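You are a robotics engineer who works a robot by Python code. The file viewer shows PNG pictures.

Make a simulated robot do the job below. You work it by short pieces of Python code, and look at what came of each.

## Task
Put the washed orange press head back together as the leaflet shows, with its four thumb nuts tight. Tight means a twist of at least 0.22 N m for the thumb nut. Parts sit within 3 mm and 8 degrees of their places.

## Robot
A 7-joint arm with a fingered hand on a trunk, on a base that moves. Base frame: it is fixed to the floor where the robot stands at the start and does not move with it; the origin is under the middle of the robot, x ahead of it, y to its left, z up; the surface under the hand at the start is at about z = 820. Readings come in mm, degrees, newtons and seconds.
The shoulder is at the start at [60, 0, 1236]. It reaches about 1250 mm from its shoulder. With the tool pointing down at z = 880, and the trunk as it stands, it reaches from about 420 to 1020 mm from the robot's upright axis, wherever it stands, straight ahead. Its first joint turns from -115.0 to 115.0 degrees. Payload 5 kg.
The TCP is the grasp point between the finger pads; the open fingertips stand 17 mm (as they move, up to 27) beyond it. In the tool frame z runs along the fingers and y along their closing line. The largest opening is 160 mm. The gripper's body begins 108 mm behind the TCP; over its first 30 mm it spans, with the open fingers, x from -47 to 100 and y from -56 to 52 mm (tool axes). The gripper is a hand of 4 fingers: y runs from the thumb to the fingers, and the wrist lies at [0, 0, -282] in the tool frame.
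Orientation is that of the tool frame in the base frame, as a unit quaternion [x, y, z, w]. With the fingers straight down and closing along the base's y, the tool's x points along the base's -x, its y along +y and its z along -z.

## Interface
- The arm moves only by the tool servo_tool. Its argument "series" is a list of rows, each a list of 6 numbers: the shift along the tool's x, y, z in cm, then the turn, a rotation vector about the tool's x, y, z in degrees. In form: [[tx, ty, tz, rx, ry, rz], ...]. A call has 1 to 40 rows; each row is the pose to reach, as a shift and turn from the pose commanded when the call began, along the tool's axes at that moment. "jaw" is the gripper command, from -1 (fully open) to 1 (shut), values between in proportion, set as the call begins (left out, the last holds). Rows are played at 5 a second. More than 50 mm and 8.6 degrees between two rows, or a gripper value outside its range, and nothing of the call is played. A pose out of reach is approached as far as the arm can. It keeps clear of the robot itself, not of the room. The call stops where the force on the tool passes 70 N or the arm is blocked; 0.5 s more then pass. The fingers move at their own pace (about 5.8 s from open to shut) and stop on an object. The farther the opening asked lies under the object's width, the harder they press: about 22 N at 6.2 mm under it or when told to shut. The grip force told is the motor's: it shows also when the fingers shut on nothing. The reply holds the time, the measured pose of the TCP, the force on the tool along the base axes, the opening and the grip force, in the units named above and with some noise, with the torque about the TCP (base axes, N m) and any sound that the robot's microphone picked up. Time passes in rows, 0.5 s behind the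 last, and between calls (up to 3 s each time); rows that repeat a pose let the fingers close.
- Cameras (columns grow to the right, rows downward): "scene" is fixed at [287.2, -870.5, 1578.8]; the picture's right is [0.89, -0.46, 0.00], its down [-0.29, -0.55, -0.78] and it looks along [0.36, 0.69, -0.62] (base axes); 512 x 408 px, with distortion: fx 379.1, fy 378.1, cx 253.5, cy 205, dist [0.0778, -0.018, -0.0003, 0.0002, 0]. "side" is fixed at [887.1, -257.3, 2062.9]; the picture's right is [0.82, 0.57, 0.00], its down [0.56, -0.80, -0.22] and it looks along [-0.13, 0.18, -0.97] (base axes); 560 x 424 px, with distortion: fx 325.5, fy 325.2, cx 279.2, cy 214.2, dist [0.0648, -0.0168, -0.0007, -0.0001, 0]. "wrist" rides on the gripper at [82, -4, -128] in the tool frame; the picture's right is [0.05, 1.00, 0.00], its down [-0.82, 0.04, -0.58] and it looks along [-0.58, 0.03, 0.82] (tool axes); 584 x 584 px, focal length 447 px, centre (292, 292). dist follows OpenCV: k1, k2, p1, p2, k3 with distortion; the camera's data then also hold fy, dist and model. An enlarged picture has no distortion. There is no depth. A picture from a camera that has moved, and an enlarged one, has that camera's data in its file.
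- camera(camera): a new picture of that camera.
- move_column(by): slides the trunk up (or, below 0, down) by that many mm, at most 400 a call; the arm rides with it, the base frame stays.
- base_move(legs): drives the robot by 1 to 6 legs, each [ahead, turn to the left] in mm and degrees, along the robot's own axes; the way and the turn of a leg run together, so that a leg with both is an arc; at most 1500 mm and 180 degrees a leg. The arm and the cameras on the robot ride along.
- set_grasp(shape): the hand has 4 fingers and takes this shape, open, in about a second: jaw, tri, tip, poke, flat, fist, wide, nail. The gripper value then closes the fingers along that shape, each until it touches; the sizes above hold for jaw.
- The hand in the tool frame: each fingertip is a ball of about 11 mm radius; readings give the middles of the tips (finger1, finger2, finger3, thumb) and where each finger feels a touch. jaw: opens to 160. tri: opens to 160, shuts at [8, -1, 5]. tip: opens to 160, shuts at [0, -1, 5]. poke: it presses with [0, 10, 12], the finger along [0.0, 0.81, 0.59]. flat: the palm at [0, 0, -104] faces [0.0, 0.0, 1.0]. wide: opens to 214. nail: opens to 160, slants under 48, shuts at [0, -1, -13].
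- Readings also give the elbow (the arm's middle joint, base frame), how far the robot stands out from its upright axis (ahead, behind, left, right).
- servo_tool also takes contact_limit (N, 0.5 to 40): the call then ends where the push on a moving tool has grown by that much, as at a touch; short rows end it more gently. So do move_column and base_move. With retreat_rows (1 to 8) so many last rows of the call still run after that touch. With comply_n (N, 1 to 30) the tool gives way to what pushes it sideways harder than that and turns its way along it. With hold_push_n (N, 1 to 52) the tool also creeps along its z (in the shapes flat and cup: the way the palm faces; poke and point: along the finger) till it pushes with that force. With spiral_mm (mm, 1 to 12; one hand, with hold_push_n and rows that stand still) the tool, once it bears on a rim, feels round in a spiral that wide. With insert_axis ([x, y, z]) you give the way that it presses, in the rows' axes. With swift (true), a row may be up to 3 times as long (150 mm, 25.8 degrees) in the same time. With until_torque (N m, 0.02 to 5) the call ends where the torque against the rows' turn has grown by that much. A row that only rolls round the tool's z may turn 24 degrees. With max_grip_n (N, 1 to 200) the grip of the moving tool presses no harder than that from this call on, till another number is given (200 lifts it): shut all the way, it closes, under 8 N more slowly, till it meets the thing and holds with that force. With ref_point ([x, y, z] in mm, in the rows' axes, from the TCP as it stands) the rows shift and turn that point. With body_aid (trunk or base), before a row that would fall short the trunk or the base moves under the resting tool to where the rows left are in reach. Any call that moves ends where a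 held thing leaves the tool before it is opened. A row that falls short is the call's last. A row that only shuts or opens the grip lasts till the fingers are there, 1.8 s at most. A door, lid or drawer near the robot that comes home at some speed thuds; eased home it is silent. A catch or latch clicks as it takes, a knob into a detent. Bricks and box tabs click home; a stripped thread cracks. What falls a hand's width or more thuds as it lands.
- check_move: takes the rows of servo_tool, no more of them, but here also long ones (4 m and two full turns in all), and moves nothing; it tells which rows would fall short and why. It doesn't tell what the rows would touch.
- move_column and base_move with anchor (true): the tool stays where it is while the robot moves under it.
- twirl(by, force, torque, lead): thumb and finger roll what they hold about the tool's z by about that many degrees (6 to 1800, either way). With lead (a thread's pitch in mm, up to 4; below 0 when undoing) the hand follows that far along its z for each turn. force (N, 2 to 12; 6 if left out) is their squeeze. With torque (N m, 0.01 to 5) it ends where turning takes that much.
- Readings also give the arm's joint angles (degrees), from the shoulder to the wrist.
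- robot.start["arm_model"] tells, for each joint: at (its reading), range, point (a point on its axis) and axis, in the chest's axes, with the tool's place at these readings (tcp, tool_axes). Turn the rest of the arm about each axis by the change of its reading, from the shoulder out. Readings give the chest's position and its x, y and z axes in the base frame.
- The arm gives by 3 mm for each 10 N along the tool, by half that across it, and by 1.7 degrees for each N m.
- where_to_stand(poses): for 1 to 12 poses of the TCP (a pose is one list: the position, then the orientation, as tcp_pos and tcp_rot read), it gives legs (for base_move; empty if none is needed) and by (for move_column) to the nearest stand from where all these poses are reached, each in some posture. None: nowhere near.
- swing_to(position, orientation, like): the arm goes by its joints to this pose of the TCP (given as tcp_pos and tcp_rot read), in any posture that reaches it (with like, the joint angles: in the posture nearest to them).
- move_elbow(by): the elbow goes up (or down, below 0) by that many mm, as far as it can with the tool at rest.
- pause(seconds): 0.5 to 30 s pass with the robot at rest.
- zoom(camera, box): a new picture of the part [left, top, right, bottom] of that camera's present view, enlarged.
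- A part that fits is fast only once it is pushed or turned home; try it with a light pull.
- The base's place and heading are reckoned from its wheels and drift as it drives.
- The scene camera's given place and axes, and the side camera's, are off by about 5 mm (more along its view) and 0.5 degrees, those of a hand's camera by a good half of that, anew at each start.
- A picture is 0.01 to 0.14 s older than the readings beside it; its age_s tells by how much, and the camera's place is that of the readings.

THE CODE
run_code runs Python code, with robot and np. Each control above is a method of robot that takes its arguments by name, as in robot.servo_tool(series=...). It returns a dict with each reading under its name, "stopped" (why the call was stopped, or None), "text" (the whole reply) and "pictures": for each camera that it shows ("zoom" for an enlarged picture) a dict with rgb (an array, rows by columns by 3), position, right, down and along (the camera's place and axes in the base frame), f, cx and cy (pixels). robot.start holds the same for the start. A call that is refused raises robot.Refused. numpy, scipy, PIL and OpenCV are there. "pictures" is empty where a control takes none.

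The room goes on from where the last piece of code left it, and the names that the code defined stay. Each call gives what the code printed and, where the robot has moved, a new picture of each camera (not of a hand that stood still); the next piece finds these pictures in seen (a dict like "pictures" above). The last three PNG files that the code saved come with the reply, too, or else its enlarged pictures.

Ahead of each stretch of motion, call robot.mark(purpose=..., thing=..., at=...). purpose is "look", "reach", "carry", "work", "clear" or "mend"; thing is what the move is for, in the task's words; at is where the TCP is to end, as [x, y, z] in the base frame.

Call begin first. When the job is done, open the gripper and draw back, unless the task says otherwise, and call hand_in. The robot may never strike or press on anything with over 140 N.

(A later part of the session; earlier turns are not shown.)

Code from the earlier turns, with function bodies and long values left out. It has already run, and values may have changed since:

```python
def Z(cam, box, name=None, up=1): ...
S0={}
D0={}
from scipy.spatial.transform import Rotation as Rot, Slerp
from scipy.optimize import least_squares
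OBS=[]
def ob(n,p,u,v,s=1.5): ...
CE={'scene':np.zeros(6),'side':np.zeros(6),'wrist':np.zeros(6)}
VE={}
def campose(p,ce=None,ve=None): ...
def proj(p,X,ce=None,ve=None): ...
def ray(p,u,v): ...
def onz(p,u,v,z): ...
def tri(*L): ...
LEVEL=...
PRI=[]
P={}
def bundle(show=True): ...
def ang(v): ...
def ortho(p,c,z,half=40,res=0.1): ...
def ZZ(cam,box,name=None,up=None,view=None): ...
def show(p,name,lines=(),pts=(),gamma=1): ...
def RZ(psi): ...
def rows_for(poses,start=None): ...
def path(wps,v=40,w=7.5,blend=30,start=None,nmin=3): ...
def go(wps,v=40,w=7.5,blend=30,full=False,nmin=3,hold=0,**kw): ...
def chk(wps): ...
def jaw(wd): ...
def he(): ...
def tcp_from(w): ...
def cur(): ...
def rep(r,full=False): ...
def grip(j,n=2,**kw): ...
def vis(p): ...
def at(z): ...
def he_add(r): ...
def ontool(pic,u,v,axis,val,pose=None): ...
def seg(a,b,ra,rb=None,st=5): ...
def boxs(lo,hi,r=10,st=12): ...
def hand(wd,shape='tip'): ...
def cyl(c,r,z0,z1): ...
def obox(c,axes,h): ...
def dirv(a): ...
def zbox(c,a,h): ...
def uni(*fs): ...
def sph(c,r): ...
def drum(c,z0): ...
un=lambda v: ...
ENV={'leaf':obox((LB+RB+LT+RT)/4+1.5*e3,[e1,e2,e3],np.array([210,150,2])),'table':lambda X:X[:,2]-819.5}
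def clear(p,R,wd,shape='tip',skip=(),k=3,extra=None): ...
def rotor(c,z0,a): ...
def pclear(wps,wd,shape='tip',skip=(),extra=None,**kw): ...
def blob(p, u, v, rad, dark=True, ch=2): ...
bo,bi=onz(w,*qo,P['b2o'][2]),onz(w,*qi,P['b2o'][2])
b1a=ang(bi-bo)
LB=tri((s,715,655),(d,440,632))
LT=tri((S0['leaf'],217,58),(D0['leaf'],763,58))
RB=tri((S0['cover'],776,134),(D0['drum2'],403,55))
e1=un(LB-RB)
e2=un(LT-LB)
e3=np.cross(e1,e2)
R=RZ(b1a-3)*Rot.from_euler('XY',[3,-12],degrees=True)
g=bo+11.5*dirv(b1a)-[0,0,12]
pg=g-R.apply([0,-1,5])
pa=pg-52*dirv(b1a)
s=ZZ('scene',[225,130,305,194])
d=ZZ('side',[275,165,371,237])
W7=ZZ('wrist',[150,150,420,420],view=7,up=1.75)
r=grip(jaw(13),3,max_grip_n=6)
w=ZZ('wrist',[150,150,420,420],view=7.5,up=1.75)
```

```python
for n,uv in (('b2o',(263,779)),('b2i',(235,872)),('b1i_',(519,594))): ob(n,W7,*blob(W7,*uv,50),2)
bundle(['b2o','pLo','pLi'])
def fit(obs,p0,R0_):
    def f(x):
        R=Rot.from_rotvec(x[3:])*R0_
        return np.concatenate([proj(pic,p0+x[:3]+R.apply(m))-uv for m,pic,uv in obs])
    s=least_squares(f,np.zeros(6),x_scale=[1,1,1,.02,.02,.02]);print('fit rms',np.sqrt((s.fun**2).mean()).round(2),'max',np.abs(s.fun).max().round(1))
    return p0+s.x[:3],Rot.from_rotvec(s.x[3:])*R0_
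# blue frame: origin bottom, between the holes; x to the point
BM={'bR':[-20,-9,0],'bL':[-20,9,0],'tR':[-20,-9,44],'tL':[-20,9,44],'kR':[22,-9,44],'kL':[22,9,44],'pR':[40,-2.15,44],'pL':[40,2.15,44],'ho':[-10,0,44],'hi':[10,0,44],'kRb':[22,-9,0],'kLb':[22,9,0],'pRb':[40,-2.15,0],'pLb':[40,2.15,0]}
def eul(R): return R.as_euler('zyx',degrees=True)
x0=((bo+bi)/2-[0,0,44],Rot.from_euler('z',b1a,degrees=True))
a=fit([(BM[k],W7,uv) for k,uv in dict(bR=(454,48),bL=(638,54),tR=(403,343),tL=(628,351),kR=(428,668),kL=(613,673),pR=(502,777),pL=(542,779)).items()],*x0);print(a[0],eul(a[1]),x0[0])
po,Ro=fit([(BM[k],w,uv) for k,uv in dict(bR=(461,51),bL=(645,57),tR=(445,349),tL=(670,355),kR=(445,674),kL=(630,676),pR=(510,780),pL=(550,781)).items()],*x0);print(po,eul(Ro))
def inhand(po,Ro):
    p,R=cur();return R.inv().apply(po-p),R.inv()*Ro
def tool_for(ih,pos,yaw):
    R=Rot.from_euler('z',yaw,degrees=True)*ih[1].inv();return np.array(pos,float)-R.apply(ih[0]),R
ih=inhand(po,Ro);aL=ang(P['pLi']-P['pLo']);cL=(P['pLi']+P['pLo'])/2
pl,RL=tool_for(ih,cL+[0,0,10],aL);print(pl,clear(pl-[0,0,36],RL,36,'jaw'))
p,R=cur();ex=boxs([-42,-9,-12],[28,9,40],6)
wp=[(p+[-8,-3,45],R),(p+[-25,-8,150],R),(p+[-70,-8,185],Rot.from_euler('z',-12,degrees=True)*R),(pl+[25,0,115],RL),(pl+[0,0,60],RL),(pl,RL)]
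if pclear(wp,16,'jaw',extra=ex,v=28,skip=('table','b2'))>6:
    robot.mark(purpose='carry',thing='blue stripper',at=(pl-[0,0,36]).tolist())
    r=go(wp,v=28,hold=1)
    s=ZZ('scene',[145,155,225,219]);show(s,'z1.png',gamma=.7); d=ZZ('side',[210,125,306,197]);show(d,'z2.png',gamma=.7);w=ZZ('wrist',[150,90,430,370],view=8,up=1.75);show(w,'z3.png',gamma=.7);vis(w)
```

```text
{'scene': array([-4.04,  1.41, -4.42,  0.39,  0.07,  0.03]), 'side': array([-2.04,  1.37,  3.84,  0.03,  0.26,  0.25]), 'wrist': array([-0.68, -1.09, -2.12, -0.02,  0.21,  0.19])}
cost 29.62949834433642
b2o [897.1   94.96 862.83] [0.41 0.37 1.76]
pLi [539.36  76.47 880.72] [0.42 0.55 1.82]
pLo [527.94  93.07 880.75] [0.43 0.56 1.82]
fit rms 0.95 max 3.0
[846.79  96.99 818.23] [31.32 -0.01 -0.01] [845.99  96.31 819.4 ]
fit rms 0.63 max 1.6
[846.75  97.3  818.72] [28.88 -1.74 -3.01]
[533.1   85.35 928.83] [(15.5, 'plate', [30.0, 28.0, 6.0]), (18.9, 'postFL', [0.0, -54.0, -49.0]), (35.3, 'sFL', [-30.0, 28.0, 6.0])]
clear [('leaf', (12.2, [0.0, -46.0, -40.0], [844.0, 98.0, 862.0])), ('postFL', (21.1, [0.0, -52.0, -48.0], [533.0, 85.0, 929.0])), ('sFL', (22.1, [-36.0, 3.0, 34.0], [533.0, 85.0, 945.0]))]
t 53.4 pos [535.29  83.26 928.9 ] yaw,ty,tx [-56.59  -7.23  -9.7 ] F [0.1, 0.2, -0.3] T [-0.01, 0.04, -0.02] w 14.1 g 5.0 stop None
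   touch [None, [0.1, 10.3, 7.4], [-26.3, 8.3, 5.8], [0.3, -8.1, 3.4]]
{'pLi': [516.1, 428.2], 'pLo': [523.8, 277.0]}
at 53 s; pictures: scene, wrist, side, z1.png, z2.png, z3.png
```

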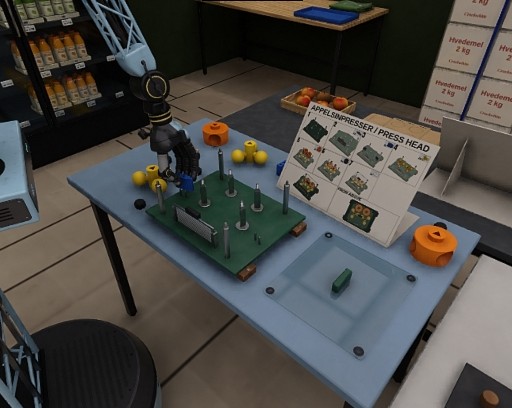

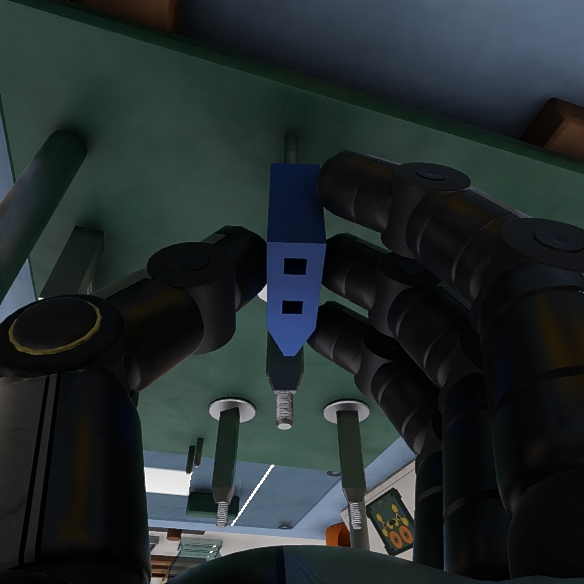

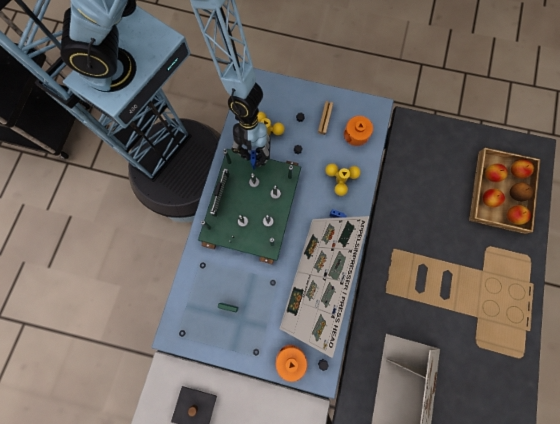

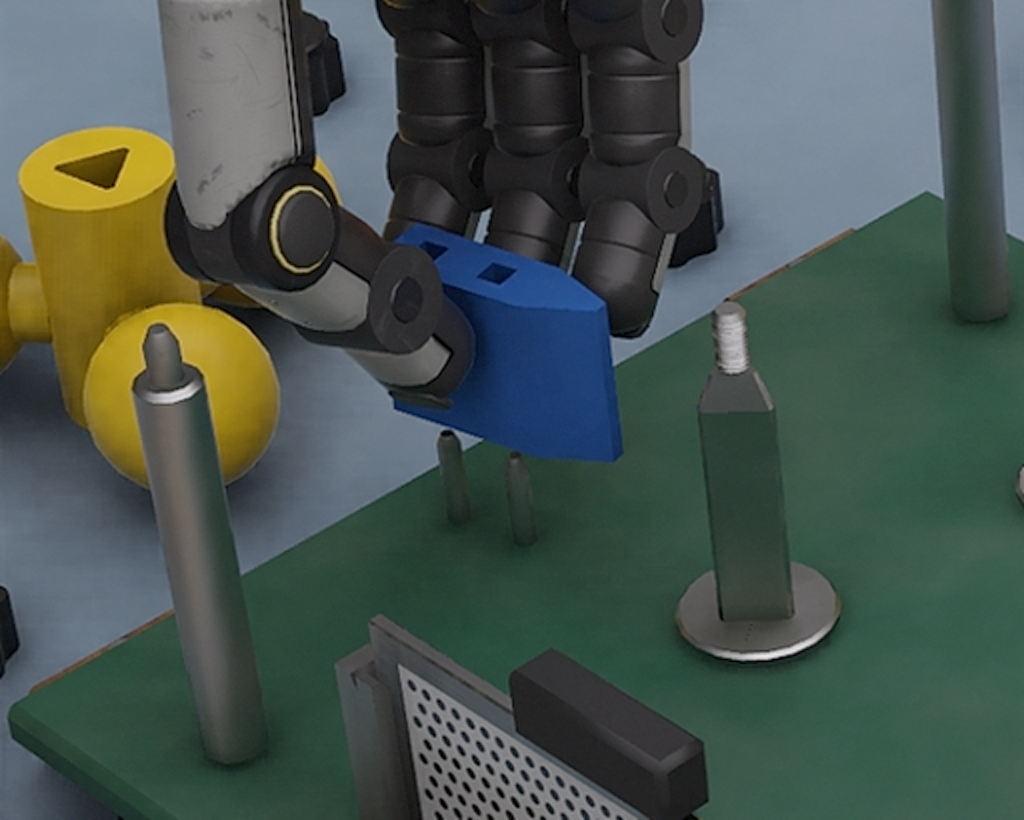

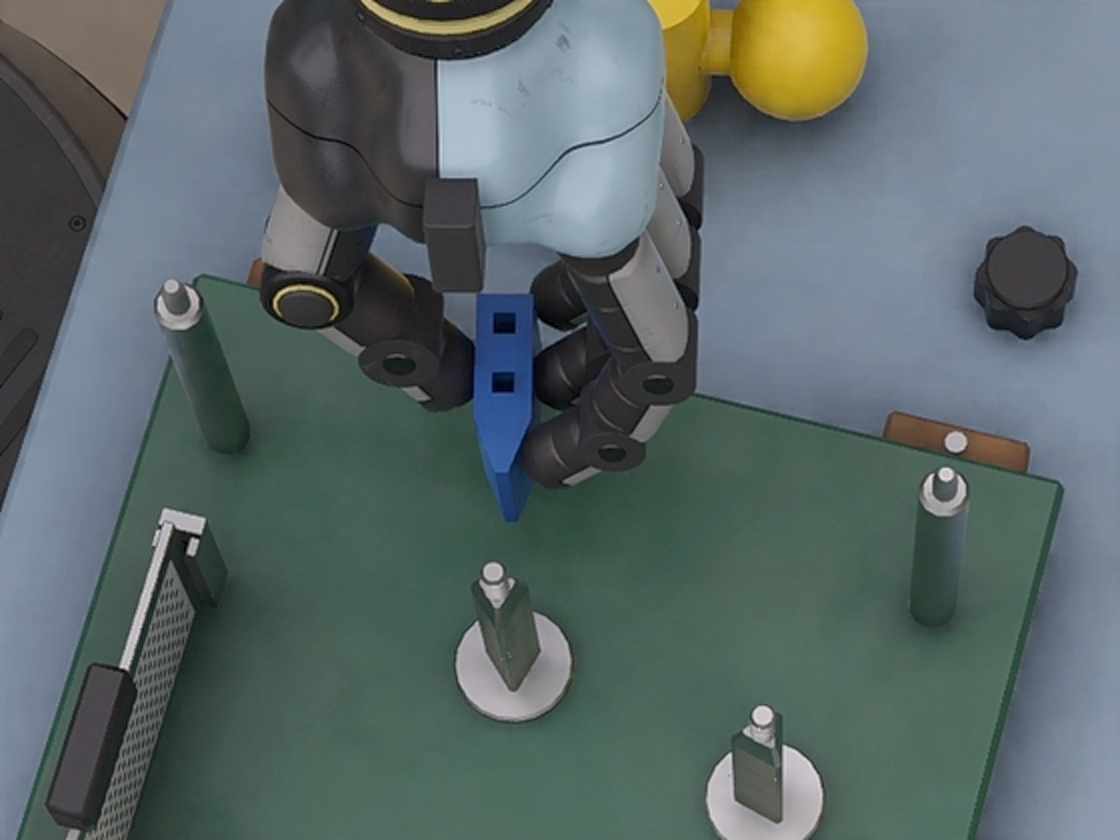

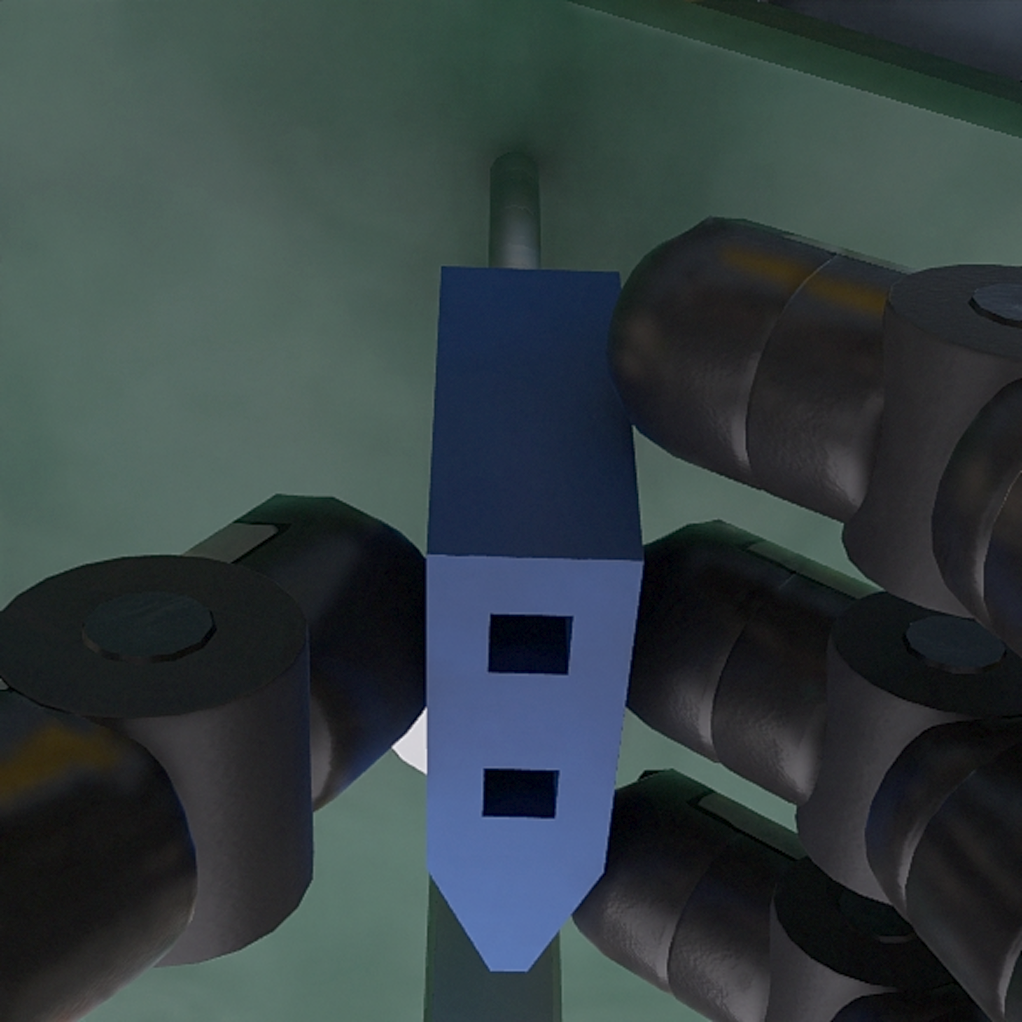

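```python
p,R=cur();x0=(p+R.apply(ih[0]),R*ih[1])
ow=[(BM[k],w,uv) for k,uv in dict(bR=(442,267),bL=(619,272),tR=(426,555),tL=(642,560),kR=(427,868),kL=(605,870),pR=(489,970),pL=(528,971)).items()]
of=[(BM[k],d,uv) for k,uv in dict(tR=(477,294),tL=(531,295),ho=(504,323),hi=(503,382),pRb=(505,521),pLb=(517,521)).items()]+[(BM[k],s,uv) for k,uv in dict(tL=(416,223),hi=(496,273),pRb=(613,462),pLb=(623,454),bR=(394,408)).items()]
for o in (ow,of,ow+of):
    a=fit(o,*x0);print(a[0]-cL,eul(a[1]),aL)
print(x0[0]-cL,eul(x0[1]))
print((tri((s,447,433),(D0['pA'],454,211))+tri((s,515,455),(D0['pA'],453,268)))/2-cL)
W8=ZZ('wrist',[180,365,380,565],view=8,up=1.75);show(W8,'z1.png',gamma=.7);vis(W8)
```

```text
fit rms 0.68 max 1.5
[ 1.89 -2.13 10.12] [-55.22  -0.04   0.13] -55.44805144051464
fit rms 0.67 max 1.7
[ 1.42 -0.09  9.31] [-55.31   0.11   0.32] -55.44805144051464
fit rms 1.88 max 4.0
[ 1.43 -1.57 10.71] [-55.26   0.14   0.22] -55.44805144051464
[ 2.24 -2.05 10.07] [-55.26  -0.08   0.06]
[-0.07  0.02  0.13]
{'cBL': [798.3, 543.8], 'cBR': [538.4, 822.6], 'pRi': [89.2, 510.7], 'pRo': [46.1, 548.3], 'sBR': [913.0, 818.5], 'sFL': [544.6, 293.2], 'sFR': [217.6, 815.7], 'scBR': [732.9, 500.2]}
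at 53 s; pictures: z1.png
```

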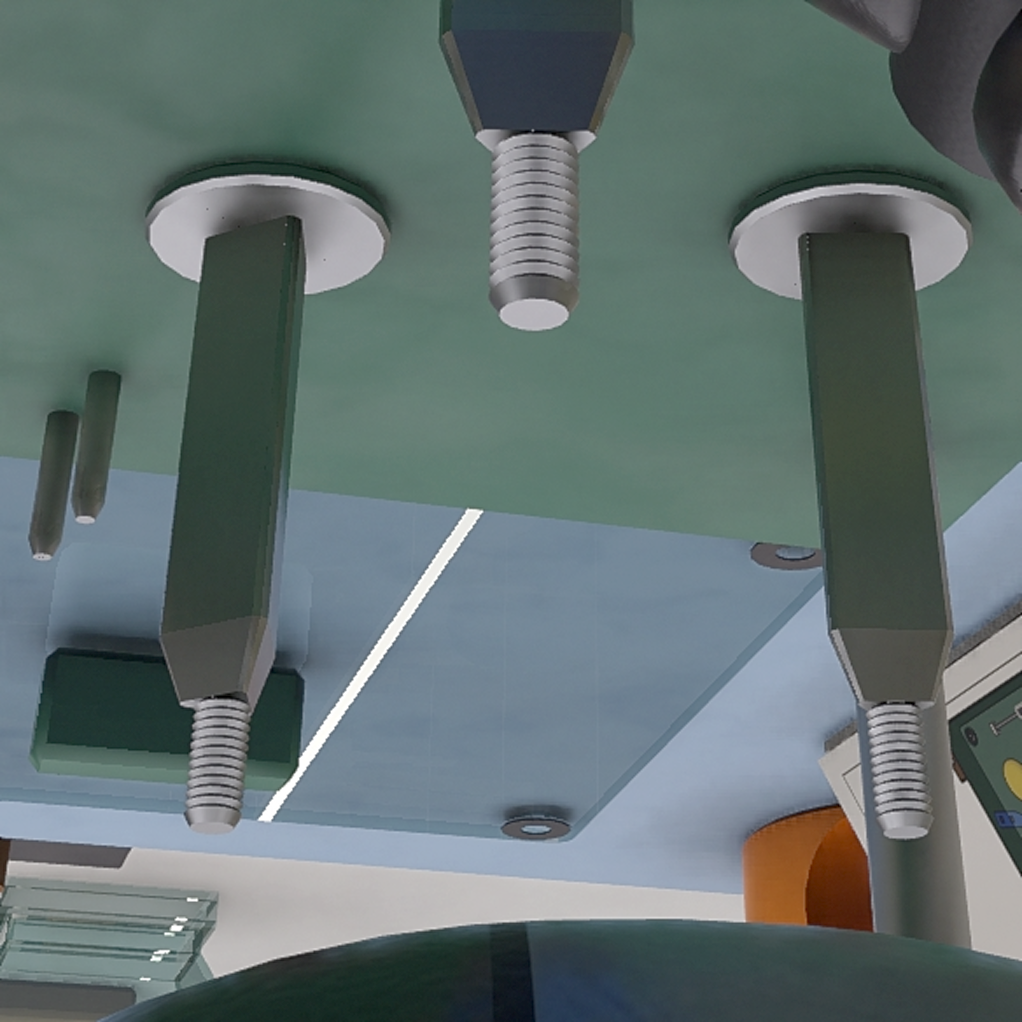

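```python
import inspect
for t in [('sFL',W8,534,314,2),('sFR',W8,211,827,2),('sBR',W8,906,831,2),('pRi',W8,86,520,2),('pRo',W8,42,556,2),('cBR',W8,536,828,2),
 ('t2',w,*blob(w,520,793,55),2),('t2',d,503,382),('t2',s,496,273),('t3',w,642,560,2),('t3',d,531,295),('t3',s,416,223)]: ob(*t)
VS=np.array([.5,.5,.5,.08,.08,.08])
def bundle(show=True):
    names=sorted({o[0] for o in OBS}); views=sorted({o[1]['view'] for o in OBS if o[1]['cam']=='wrist'})
    X0=[P[n] if n in P else tri(*[(o[1],o[2],o[3]) for o in OBS if o[0]==n]) for n in names]
    ix={n:i for i,n in enumerate(names)}; nv=len(views)
    groups={}
    for i,o in enumerate(OBS): groups.setdefault(id(o[1]),[]).append(i)
    Gs=[(OBS[g[0]][1],np.array([ix[OBS[i][0]] for i in g]),np.array([OBS[i][2:4] for i in g],float),np.array([OBS[i][4] for i in g])[:,None],g) for g in groups.values()]
    def unpack(x):
        return {'scene':x[:6],'side':x[6:12],'wrist':x[12:18]},{v:x[18+6*i:24+6*i] for i,v in enumerate(views)},x[18+6*nv:].reshape(-1,3)
    def f(x):
        ce,ve,X=unpack(x); r=[]
        for p,ii,uv,s,g in Gs: r.append(((proj(p,X[ii],ce,ve)-uv)/s).ravel())
        r+= [ce['scene']/[4,4,7,.4,.4,.4],ce['side']/[4,4,7,.4,.4,.4],ce['wrist']/[2,2,3.5,.22,.22,.22]]
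        for v in views: r.append(ve[v]/VS)
        for L in LEVEL:
            z=X[[ix[n] for n in L if n in ix],2]; r.append((z-z.mean())/.2)
        for n,xyz,s in PRI: r.append((X[ix[n]]-xyz)/s)
        return np.concatenate(r)
    x0=np.concatenate([CE['scene'],CE['side'],CE['wrist']]+[VE.get(v,np.zeros(6)) for v in views]+X0)
    s=least_squares(f,x0,loss='soft_l1',f_scale=2,x_scale='jac')
    ce,ve,X=unpack(s.x); CE.update(ce); VE.update(ve)
    sd=np.sqrt(np.diag(np.linalg.inv(s.jac.T@s.jac)))[18+6*nv:].reshape(-1,3)
    for n in names: P[n]=X[ix[n]].copy()
    print(CE); print('cost',s.cost)
    for o in OBS:
        e=proj(o[1],P[o[0]])-o[2:4]
        if np.abs(e).max()>2.2*o[4]: print('res',o[0],o[1]['cam'],o[1]['view'],e)
    for n in names:
        if show is True or n in show: print(n,P[n],sd[ix[n]])
bundle(['pLi','pLo','sFL']);print(VE)
cL=(P['pLi']+P['pLo'])/2
for o in (ow,of,ow+of):
    a=fit(o,*x0);print(a[0]-cL,eul(a[1]),aL)
ih=inhand(*a)
def where(ih):
    p,R=cur();return p+R.apply(ih[0]),R*ih[1]
r=go([tool_for(ih,cL+[0,0,3],aL)],v=4,nmin=3)
print(where(ih)[0]-cL)
s=ZZ('scene',[145,155,225,219]); d=ZZ('side',[210,125,306,197])
def bluelines(po,Ro): return [[po+Ro.apply(BM[k]) for k in L] for L in (('tR','tL','kL','pL','pR','kR','tR'),('bR','kRb','pRb','pLb','kLb','bL','bR'),('pR','pRb'),('pL','pLb'))]
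show(s,'z1.png',bluelines(*where(ih)),gamma=.7);show(d,'z2.png',bluelines(*where(ih)),gamma=.7)
po,Ro=where(ih);print(tri((d,*blob(d,*proj(d,po+Ro.apply(BM['hi'])),20)),(s,*blob(s,*proj(s,po+Ro.apply(BM['hi'])),22)))-P['pLi'])
```

```text
{'scene': array([-3.44, -0.48, -4.81,  0.36,  0.04,  0.04]), 'side': array([-2.31,  1.55,  2.86,  0.06,  0.27,  0.24]), 'wrist': array([-0.37, -0.35, -3.26, -0.06,  0.16,  0.15])}
cost 25.38462456201975
pLi [539.3   76.32 882.75] [0.52 0.63 1.91]
pLo [527.88  92.91 882.78] [0.52 0.64 1.91]
sFL [578.67  19.8  947.78] [0.44 0.46 1.89]
{0: array([ 0.32, -0.11, -0.  ,  0.01,  0.04,  0.04]), 1: array([-0.46,  0.03, -0.05,  0.01, -0.05,  0.04]), 2: array([-0.12, -0.05,  0.26,  0.03, -0.02,  0.03]), 3: array([ 0.05,  0.08, -0.03, -0.01,  0.  ,  0.  ]), 4: array([ 0.21,  0.34, -0.09, -0.06,  0.03, -0.03]), 5: array([-0.11, -0.43,  0.05,  0.04,  0.01, -0.02]), 6: array([ 0.15,  0.57, -0.16, -0.05,  0.01, -0.01]), 7: array([-0.44,  0.18, -0.12, -0.02, -0.03, -0.  ]), 8: array([ 0.33, -0.68,  0.09,  0.04,  0.03, -0.02])}
fit rms 0.68 max 1.5
[ 1.92 -1.07  8.83] [-55.2    0.02   0.1 ] -55.44805144051464
fit rms 0.68 max 1.7
[ 1.43 -0.05  9.25] [-55.31   0.11   0.34] -55.44805144051464
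fit rms 1.08 max 3.0
[ 1.47 -0.51  9.48] [-55.22   0.13   0.2 ] -55.44805144051464
t 54.7 pos [533.51  84.54 920.45] yaw,ty,tx [-56.94  -7.46  -9.84] F [0.4, -1.0, -0.5] T [0.03, 0.01, -0.02] w 14.1 g 5.0 stop None
   touch [None, [0.4, 9.8, 7.1], [-27.0, 7.8, 4.6], [-0.2, -7.5, 3.7]]
[-0.11  0.71  1.03]
[-0.14 -0.2  46.44]
at 55 s; pictures: scene, wrist, side, z1.png, z2.png
```

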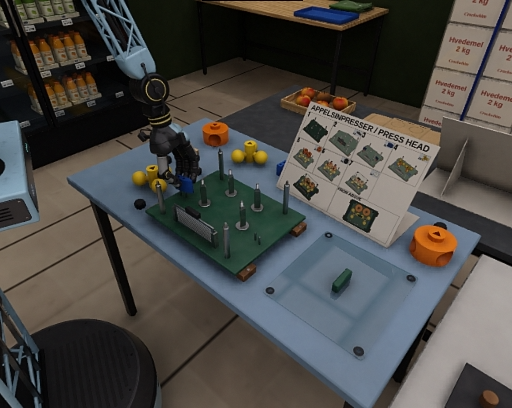

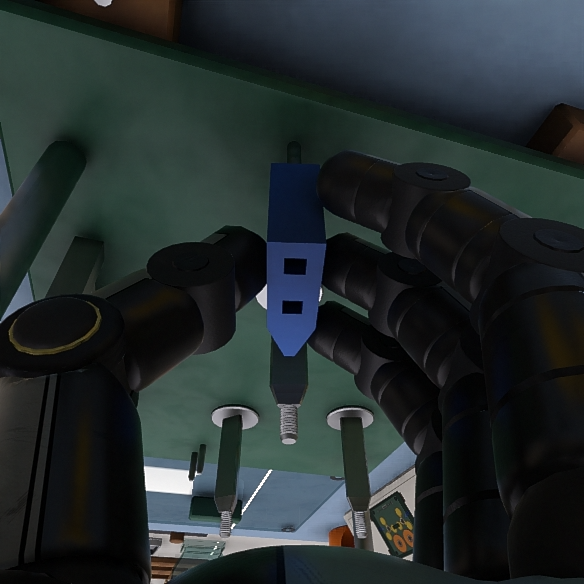

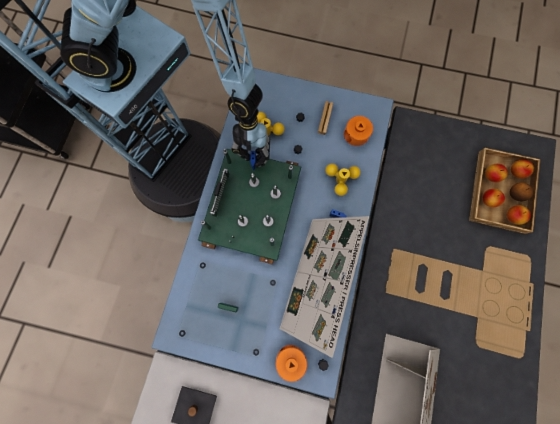

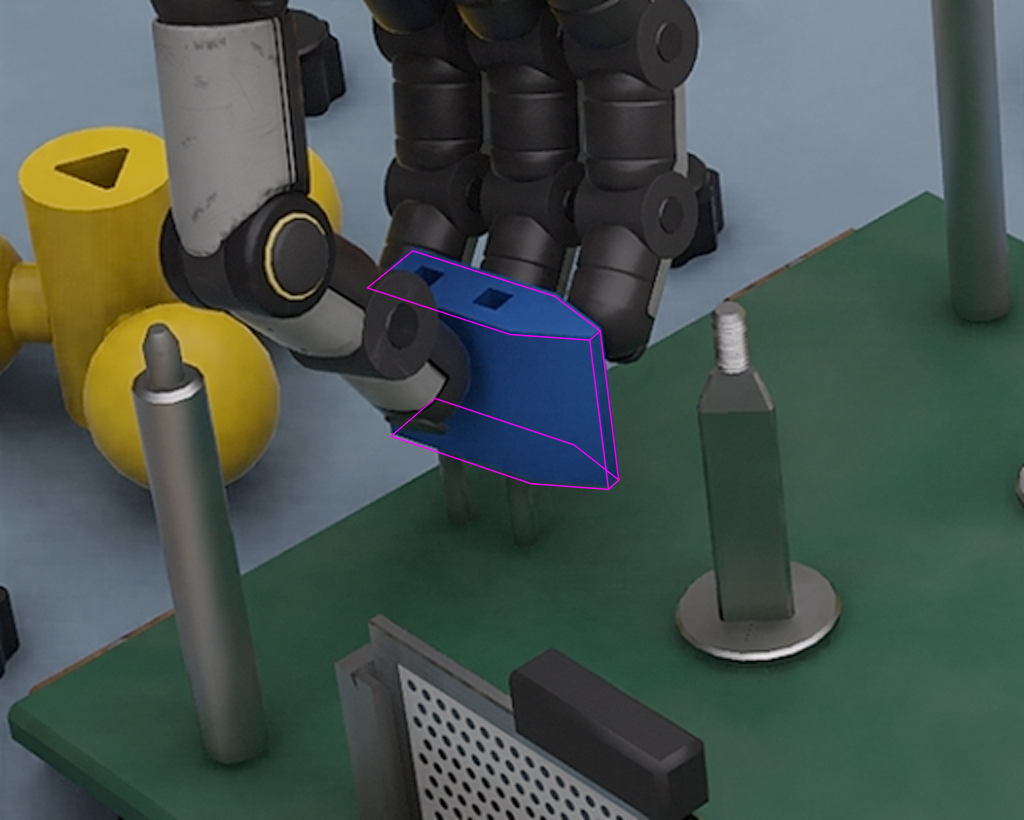

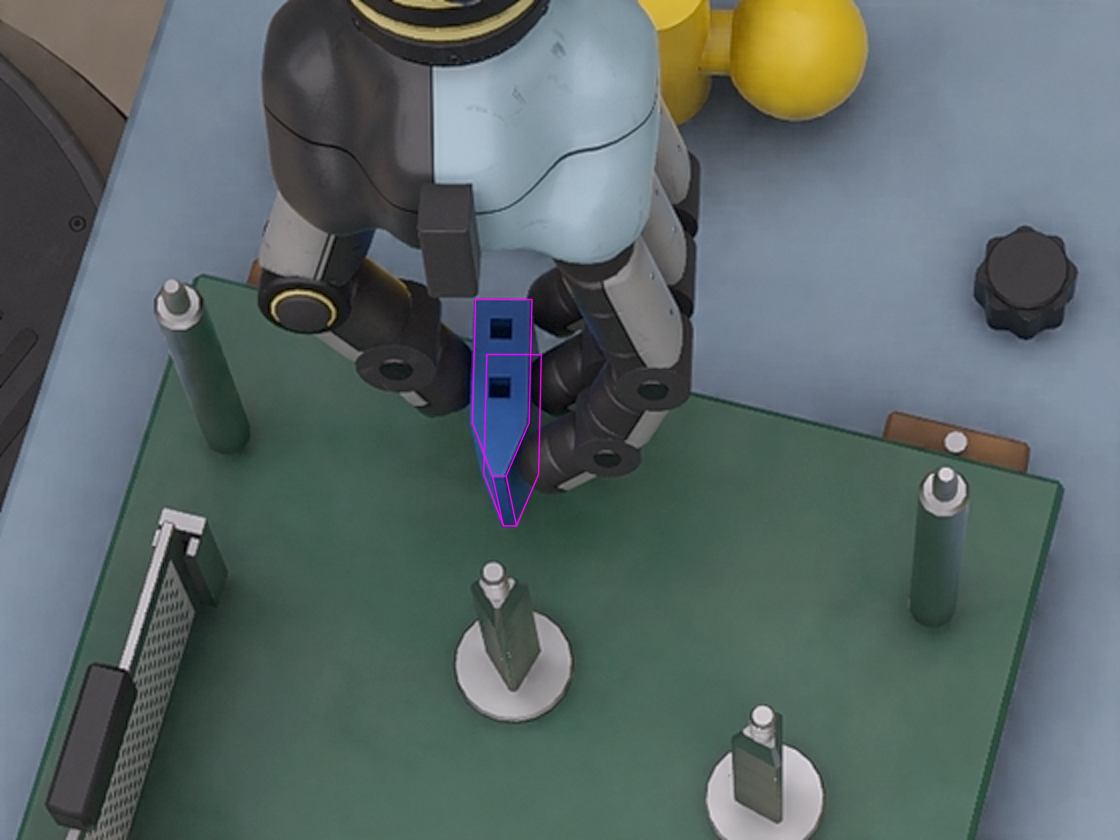

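```python
p,R=cur()
r=go([(p+[0,0,-30],R)],v=4,contact_limit=4)
print(where(ih)[0]-cL)
s=ZZ('scene',[145,155,225,219]); d=ZZ('side',[210,125,306,197]);show(s,'z1.png',gamma=.7)
po,Ro=where(ih);print(tri((d,*blob(d,*proj(d,po+Ro.apply(BM['hi'])),20)),(s,*blob(s,*proj(s,po+Ro.apply(BM['hi'])),22)))-P['pLi'])
```

```text
t 57.1 pos [533.25  85.26 892.28] yaw,ty,tx [-56.88  -7.42  -9.86] F [0.0, 0.2, 2.6] T [-0.02, -0.03, 0.0] w 14.2 g 4.6 stop None
   touch [None, [-0.4, 9.7, 6.7], [-27.2, 8.0, 6.0], [0.5, -7.7, 3.1]]
[ -0.41   1.42 -27.14]
[-0.61  0.63 17.95]
at 57 s; pictures: scene, wrist, side, z1.png
```

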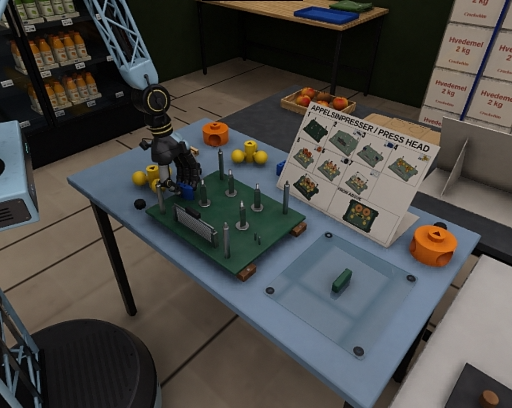

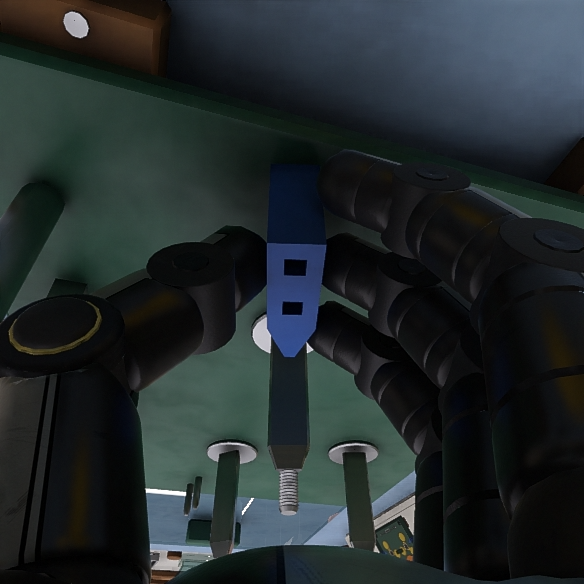

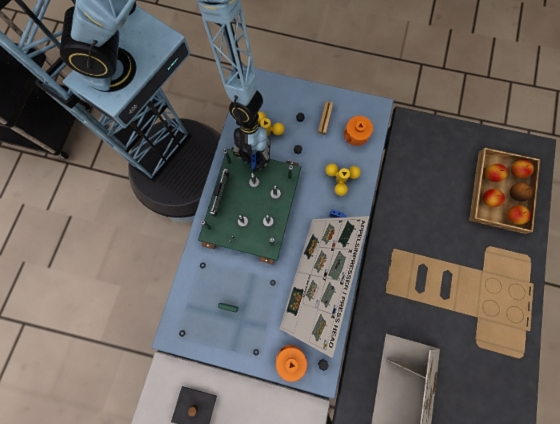

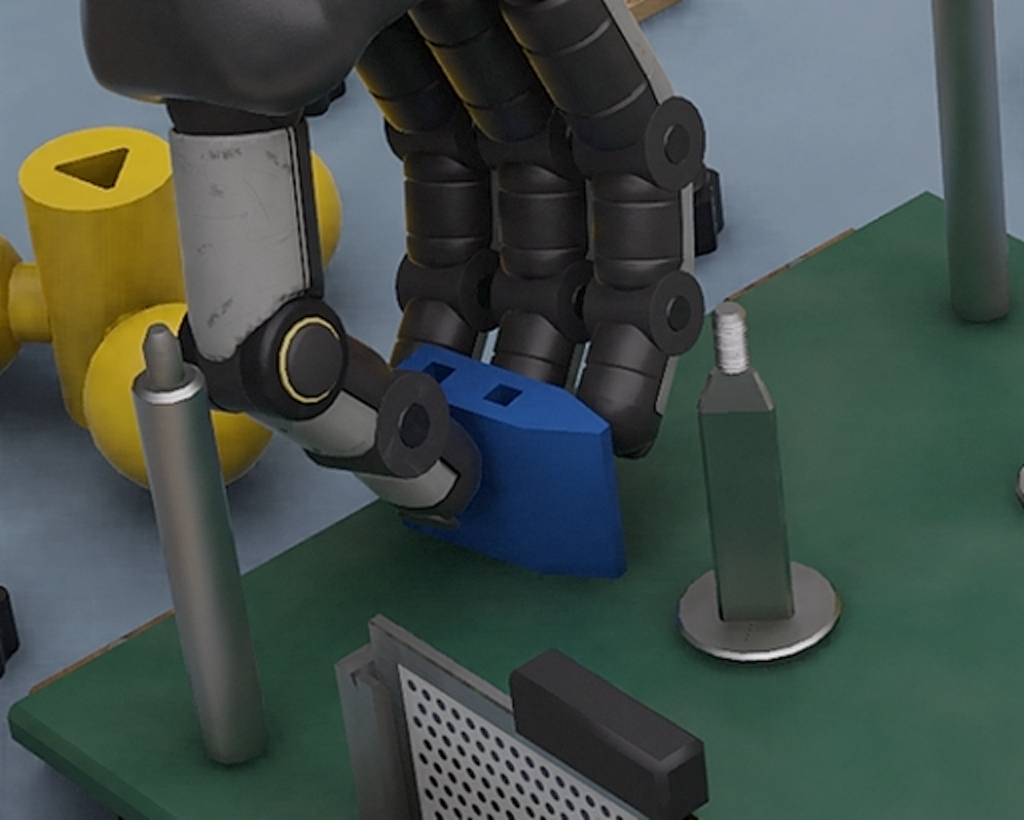

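```python
ENV['bL']=zbox(np.r_[P['pLi'][:2],878],aL,[30,9,22])
b2a=ang(P['b2i']-P['b2o']);print(P['b2o'],b2a)
ENV['b2']=zbox(np.r_[P['b2o'][:2],842]+11*dirv(b2a),b2a,[21,9,22])
for yaw in (0,5):
  for roll in (8,11,14):
    for pitch in (10,15,20):
        R=RZ(b2a+yaw)*Rot.from_euler('XY',[roll,pitch],degrees=True);g=np.r_[P['b2o'][:2],864]+12*dirv(b2a)-[0,0,13];pg=g-R.apply([0,-1,5])
        print(yaw,roll,pitch,[c[:2] for c in clear(pg,R,31,'jaw',k=4)],[c[:2] for c in clear(pg+R.apply([0,0,-32]),R,31,'jaw',k=2)],[c[:2] for c in clear(pg+R.apply([0,25,-70]),R,31,'jaw',k=2)])
```

```text
[896.72  94.91 864.65] 14.898002850257278
0 8 10 [(1.7, 'leaf'), (6.1, 'b2'), (10.7, 'table'), (20.4, 'rot2')] [(-2.8, 'leaf'), (14.4, 'b2')] [(14.0, 'leaf'), (42.9, 'rot2')]
0 8 15 [(2.0, 'leaf'), (6.1, 'b2'), (8.2, 'table'), (21.0, 'rot2')] [(4.4, 'leaf'), (14.0, 'b2')] [(17.1, 'leaf'), (43.6, 'b2')]
0 8 20 [(1.7, 'leaf'), (5.7, 'table'), (6.1, 'b2'), (21.5, 'rot2')] [(5.3, 'leaf'), (13.5, 'b2')] [(22.7, 'leaf'), (42.0, 'b2')]
0 11 10 [(5.6, 'leaf'), (5.8, 'b2'), (9.4, 'table'), (18.2, 'rot2')] [(-0.3, 'leaf'), (14.8, 'b2')] [(20.4, 'leaf'), (38.8, 'rot2')]
0 11 15 [(5.8, 'b2'), (6.9, 'table'), (7.9, 'leaf'), (18.5, 'rot2')] [(6.2, 'leaf'), (14.4, 'b2')] [(22.7, 'leaf'), (39.7, 'rot2')]
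0 11 20 [(4.4, 'table'), (5.8, 'b2'), (8.1, 'leaf'), (18.8, 'rot2')] [(13.3, 'leaf'), (13.7, 'b2')] [(27.4, 'leaf'), (40.6, 'rot2')]
0 14 10 [(5.5, 'b2'), (7.2, 'leaf'), (8.1, 'table'), (15.5, 'rot2')] [(1.6, 'leaf'), (15.1, 'b2')] [(26.8, 'leaf'), (34.4, 'rot2')]
0 14 15 [(5.5, 'b2'), (5.6, 'table'), (12.2, 'leaf'), (15.6, 'rot2')] [(7.6, 'leaf'), (14.6, 'b2')] [(28.7, 'leaf'), (35.1, 'rot2')]
0 14 20 [(3.2, 'table'), (5.1, 'b2'), (14.6, 'leaf'), (15.8, 'rot2')] [(13.9, 'b2'), (14.1, 'leaf')] [(32.6, 'leaf'), (36.0, 'rot2')]
5 8 10 [(2.3, 'leaf'), (6.0, 'b2'), (10.7, 'table'), (19.0, 'rot2')] [(0.1, 'leaf'), (14.5, 'b2')] [(16.0, 'leaf'), (41.0, 'rot2')]
5 8 15 [(2.6, 'leaf'), (6.0, 'b2'), (8.2, 'table'), (19.3, 'rot2')] [(7.3, 'leaf'), (13.9, 'b2')] [(19.9, 'leaf'), (41.5, 'rot2')]
5 8 20 [(3.3, 'leaf'), (5.7, 'table'), (6.0, 'b2'), (19.6, 'rot2')] [(7.5, 'leaf'), (13.1, 'b2')] [(26.0, 'leaf'), (41.9, 'b2')]
5 11 10 [(5.7, 'b2'), (8.1, 'leaf'), (9.4, 'table'), (16.6, 'rot2')] [(2.4, 'leaf'), (14.7, 'b2')] [(22.3, 'leaf'), (36.8, 'rot2')]
5 11 15 [(5.7, 'b2'), (6.9, 'table'), (9.2, 'leaf'), (17.0, 'rot2')] [(9.3, 'leaf'), (14.0, 'b2')] [(25.4, 'leaf'), (37.3, 'rot2')]
5 11 20 [(4.4, 'table'), (5.7, 'b2'), (9.4, 'leaf'), (17.4, 'rot2')] [(13.3, 'b2'), (15.5, 'leaf')] [(30.6, 'leaf'), (38.0, 'rot2')]
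5 14 10 [(5.3, 'b2'), (8.1, 'table'), (9.7, 'leaf'), (13.9, 'rot2')] [(4.3, 'leaf'), (14.9, 'b2')] [(28.7, 'leaf'), (32.5, 'rot2')]
5 14 15 [(5.3, 'b2'), (5.6, 'table'), (14.5, 'rot2'), (14.9, 'leaf')] [(10.5, 'leaf'), (14.3, 'b2')] [(31.2, 'leaf'), (33.2, 'rot2')]
5 14 20 [(3.2, 'table'), (5.3, 'b2'), (15.1, 'rot2'), (15.8, 'leaf')] [(13.5, 'b2'), (17.1, 'leaf')] [(34.0, 'rot2'), (35.6, 'leaf')]
at 57 s; pictures: none, as the robot has not moved
```

```python
Rg=RZ(b2a+2)*Rot.from_euler('XY',[12,16],degrees=True);g=np.r_[P['b2o'][:2],864]+12*dirv(b2a)-[0,0,12];pg=g-Rg.apply([0,-1,5])
p,R=cur()
pa=pg+Rg.apply([0,22,-66])
wp=[(p+[0,0,110],R),([590,115,1040],RZ(-40)),(pg+[-110,45,180],RZ(5)*Rot.from_euler('XY',[8,8],degrees=True)),(pg+Rg.apply([25,35,-110]),Rg),(pa,Rg)]
c=robot.check_move(series=rows_for([(np.array(a,float),b) for a,b in wp+[(pg,Rg)]]))['text'];print(c)
if pclear(wp,33,'jaw',v=32,skip=('bL',))>12 and c.startswith('every'):
    robot.mark(purpose='clear',thing='blue stripper',at=(p+[0,0,110]).tolist())
    r=grip(jaw(32),2,max_grip_n=20)
    robot.mark(purpose='reach',thing='second blue stripper',at=pg.tolist())
    r=go(wp,v=32,hold=1)
    s=ZZ('scene',[235,110,335,190]);show(s,'z1.png',gamma=.6); d=ZZ('side',[290,160,386,232]);show(d,'z2.png',gamma=.7);w=ZZ('wrist',[110,60,390,340],view=9,up=1.75);show(w,'z3.png',gamma=.7);vis(w)
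```

```text
every row is in reach
fingertips at the last pose, as now bent (base frame): [[875.0, 107.0, 854.0], [902.0, 114.0, 845.0], [931.0, 120.0, 838.0], [913.0, 80.0, 856.0]]
clear [('postFL', (19.1, [0.0, -54.0, -49.0], [533.0, 85.0, 898.0])), ('plate', (20.9, [30.0, 26.0, 6.0], [533.0, 85.0, 898.0])), ('leaf', (23.1, [0.0, -54.0, -49.0], [916.0, 139.0, 914.0]))]
t 58.6 pos [533.12  84.94 890.88] yaw,ty,tx [-56.92  -7.51  -9.83] F [-0.13, -0.13, 0.57] T [0.03, -0.01, -0.05] w 31.8 g 0.0 stop None
t 63.5 pos [916.37 138.95 912.73] yaw,ty,tx [ 16.72  11.97 -15.97] F [0.7, 1.0, 0.5] T [0.0, -0.02, -0.01] w 31.9 g 0.1 stop None
{'b2i': [450.7, 547.2], 'b2o': [456.6, 379.9], 'b1i_': [623.5, 29.9]}
at 64 s; pictures: scene, wrist, side, z1.png, z2.png, z3.png
```

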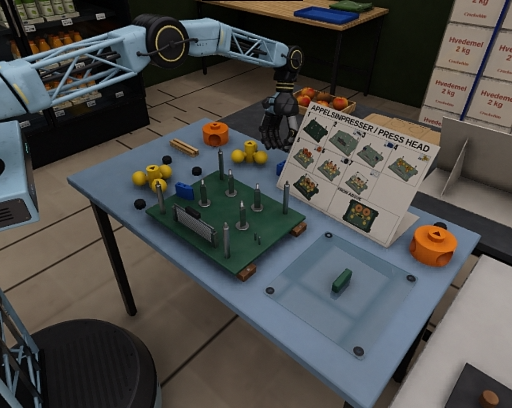

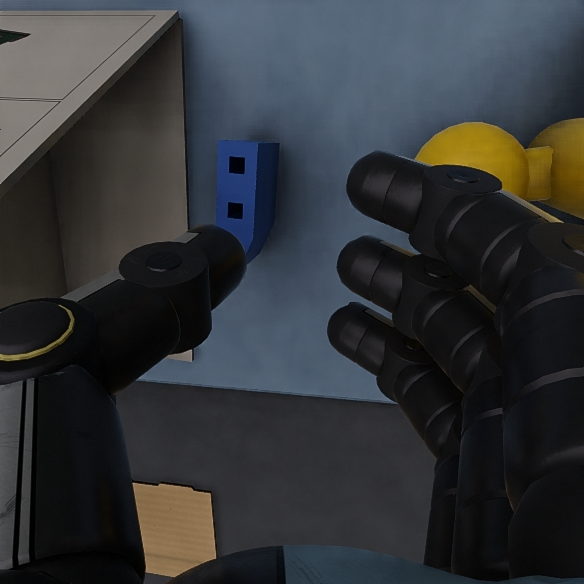

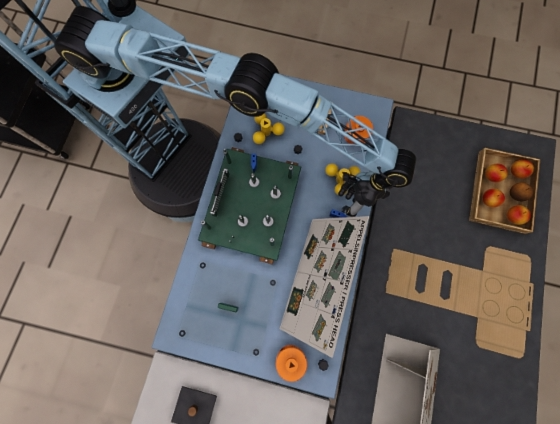

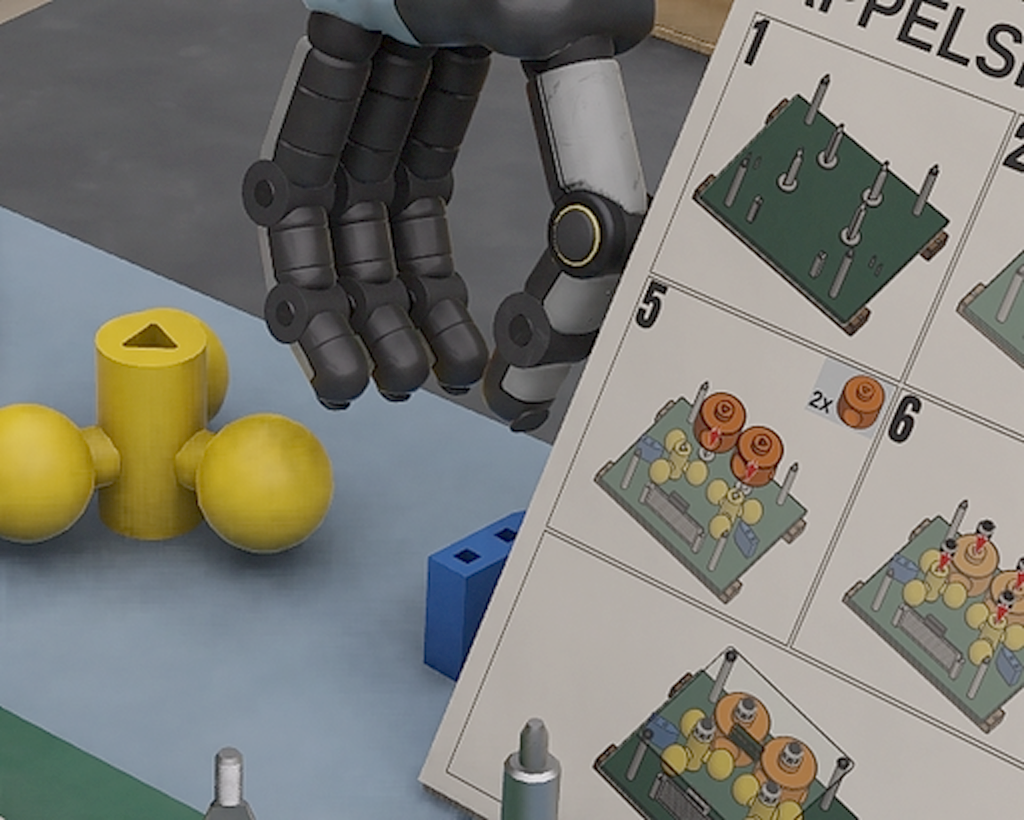

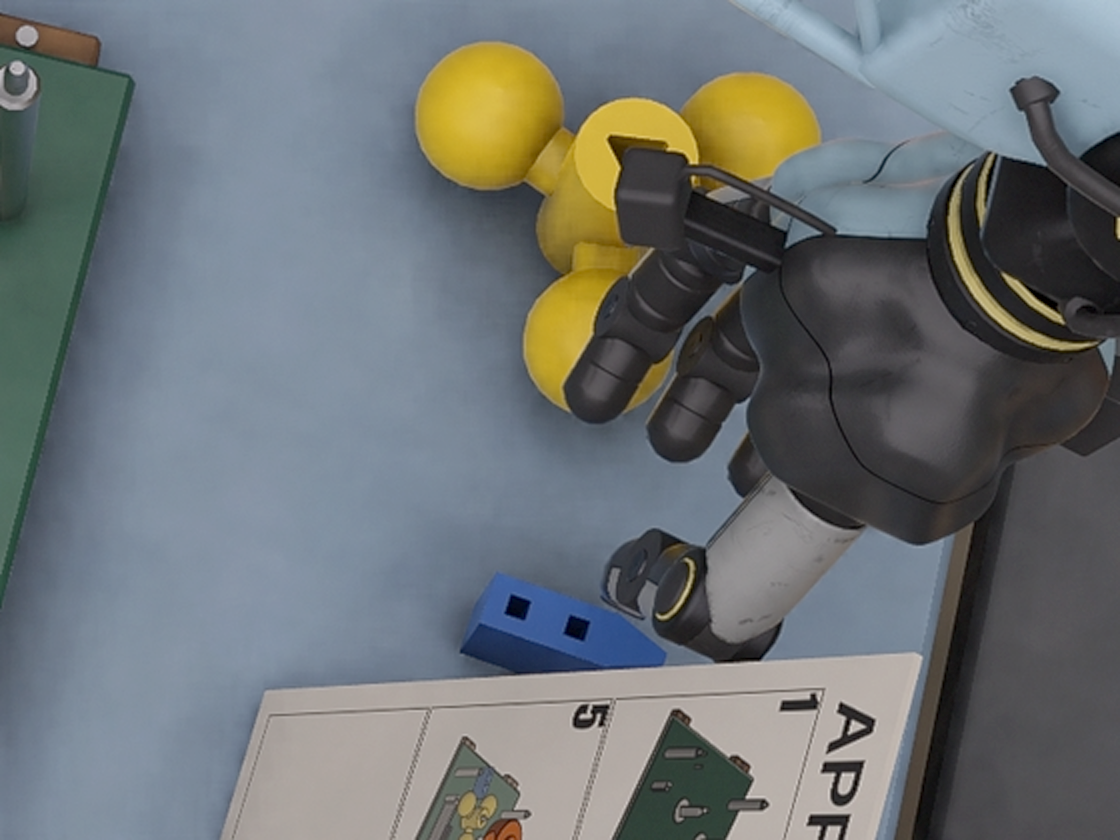

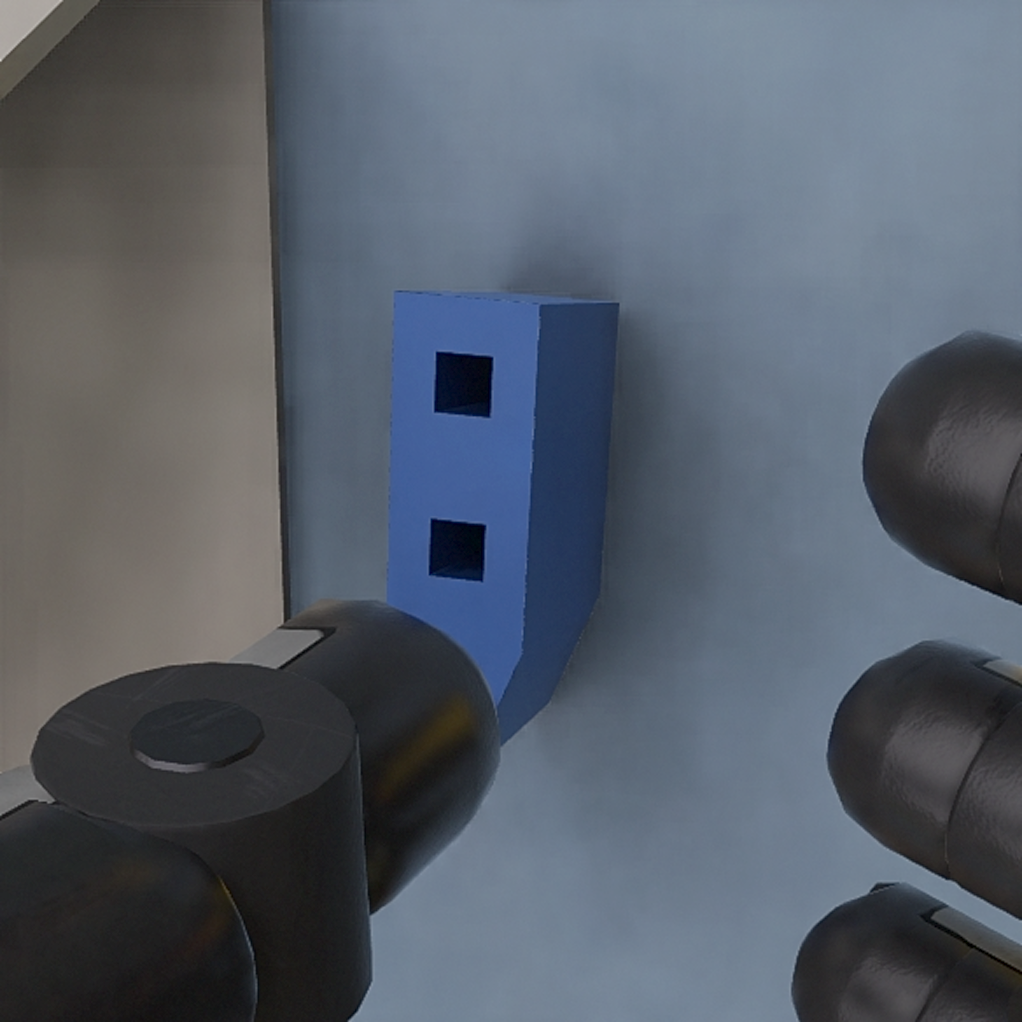

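```python
bo=onz(w,463.5,384,864);bi=onz(w,457,550,864);print(bo,bi,ang(bi-bo))
g=bo+12*dirv(b2a)-[0,0,12];pg=g-Rg.apply([0,-0.5,5])
wp=[(pg+Rg.apply([0,4,-38]),Rg),(pg,Rg)]
if pclear(wp,32,'jaw',v=5,blend=6)>3:
    r=go(wp,v=5,blend=6,contact_limit=4)
    if not r['stopped'] and 'touch' not in r:
        r=grip(jaw(13),3,max_grip_n=6)
s=ZZ('scene',[235,125,335,205]);show(s,'z1.png',gamma=.6); d=ZZ('side',[290,160,386,232]);show(d,'z2.png',gamma=.7);w=ZZ('wrist',[150,120,430,400],view=9.5,up=1.75);show(w,'z3.png',gamma=.7)
```

```text
[896.97  95.68 864.  ] [916.23 100.75 864.  ] 14.743494845202555
clear [('b2', (3.3, [0.0, -28.0, 4.0], [911.0, 105.0, 867.0])), ('table', (7.0, [-30.0, 26.0, 6.0], [909.0, 101.0, 857.0])), ('leaf', (10.6, [0.0, -54.0, -49.0], [915.0, 114.0, 888.0]))]
t 67.3 pos [909.55 100.34 857.51] yaw,ty,tx [ 16.79  11.87 -15.91] F [-0.4, 0.0, -0.1] T [0.0, 0.02, -0.01] w 31.9 g 0.0 stop None
t 68.9 pos [909.54 100.53 857.86] yaw,ty,tx [ 16.8   11.85 -15.89] F [-0.05, 0.03, 0.24] T [0.06, 0.01, 0.0] w 17.0 g 5.9 stop None
   touch [None, [-0.4, 10.8, 7.9], [-26.9, 8.4, 8.1], [0.7, -7.2, 2.0]]
at 69 s; pictures: scene, wrist, side, z1.png, z2.png, z3.png
```

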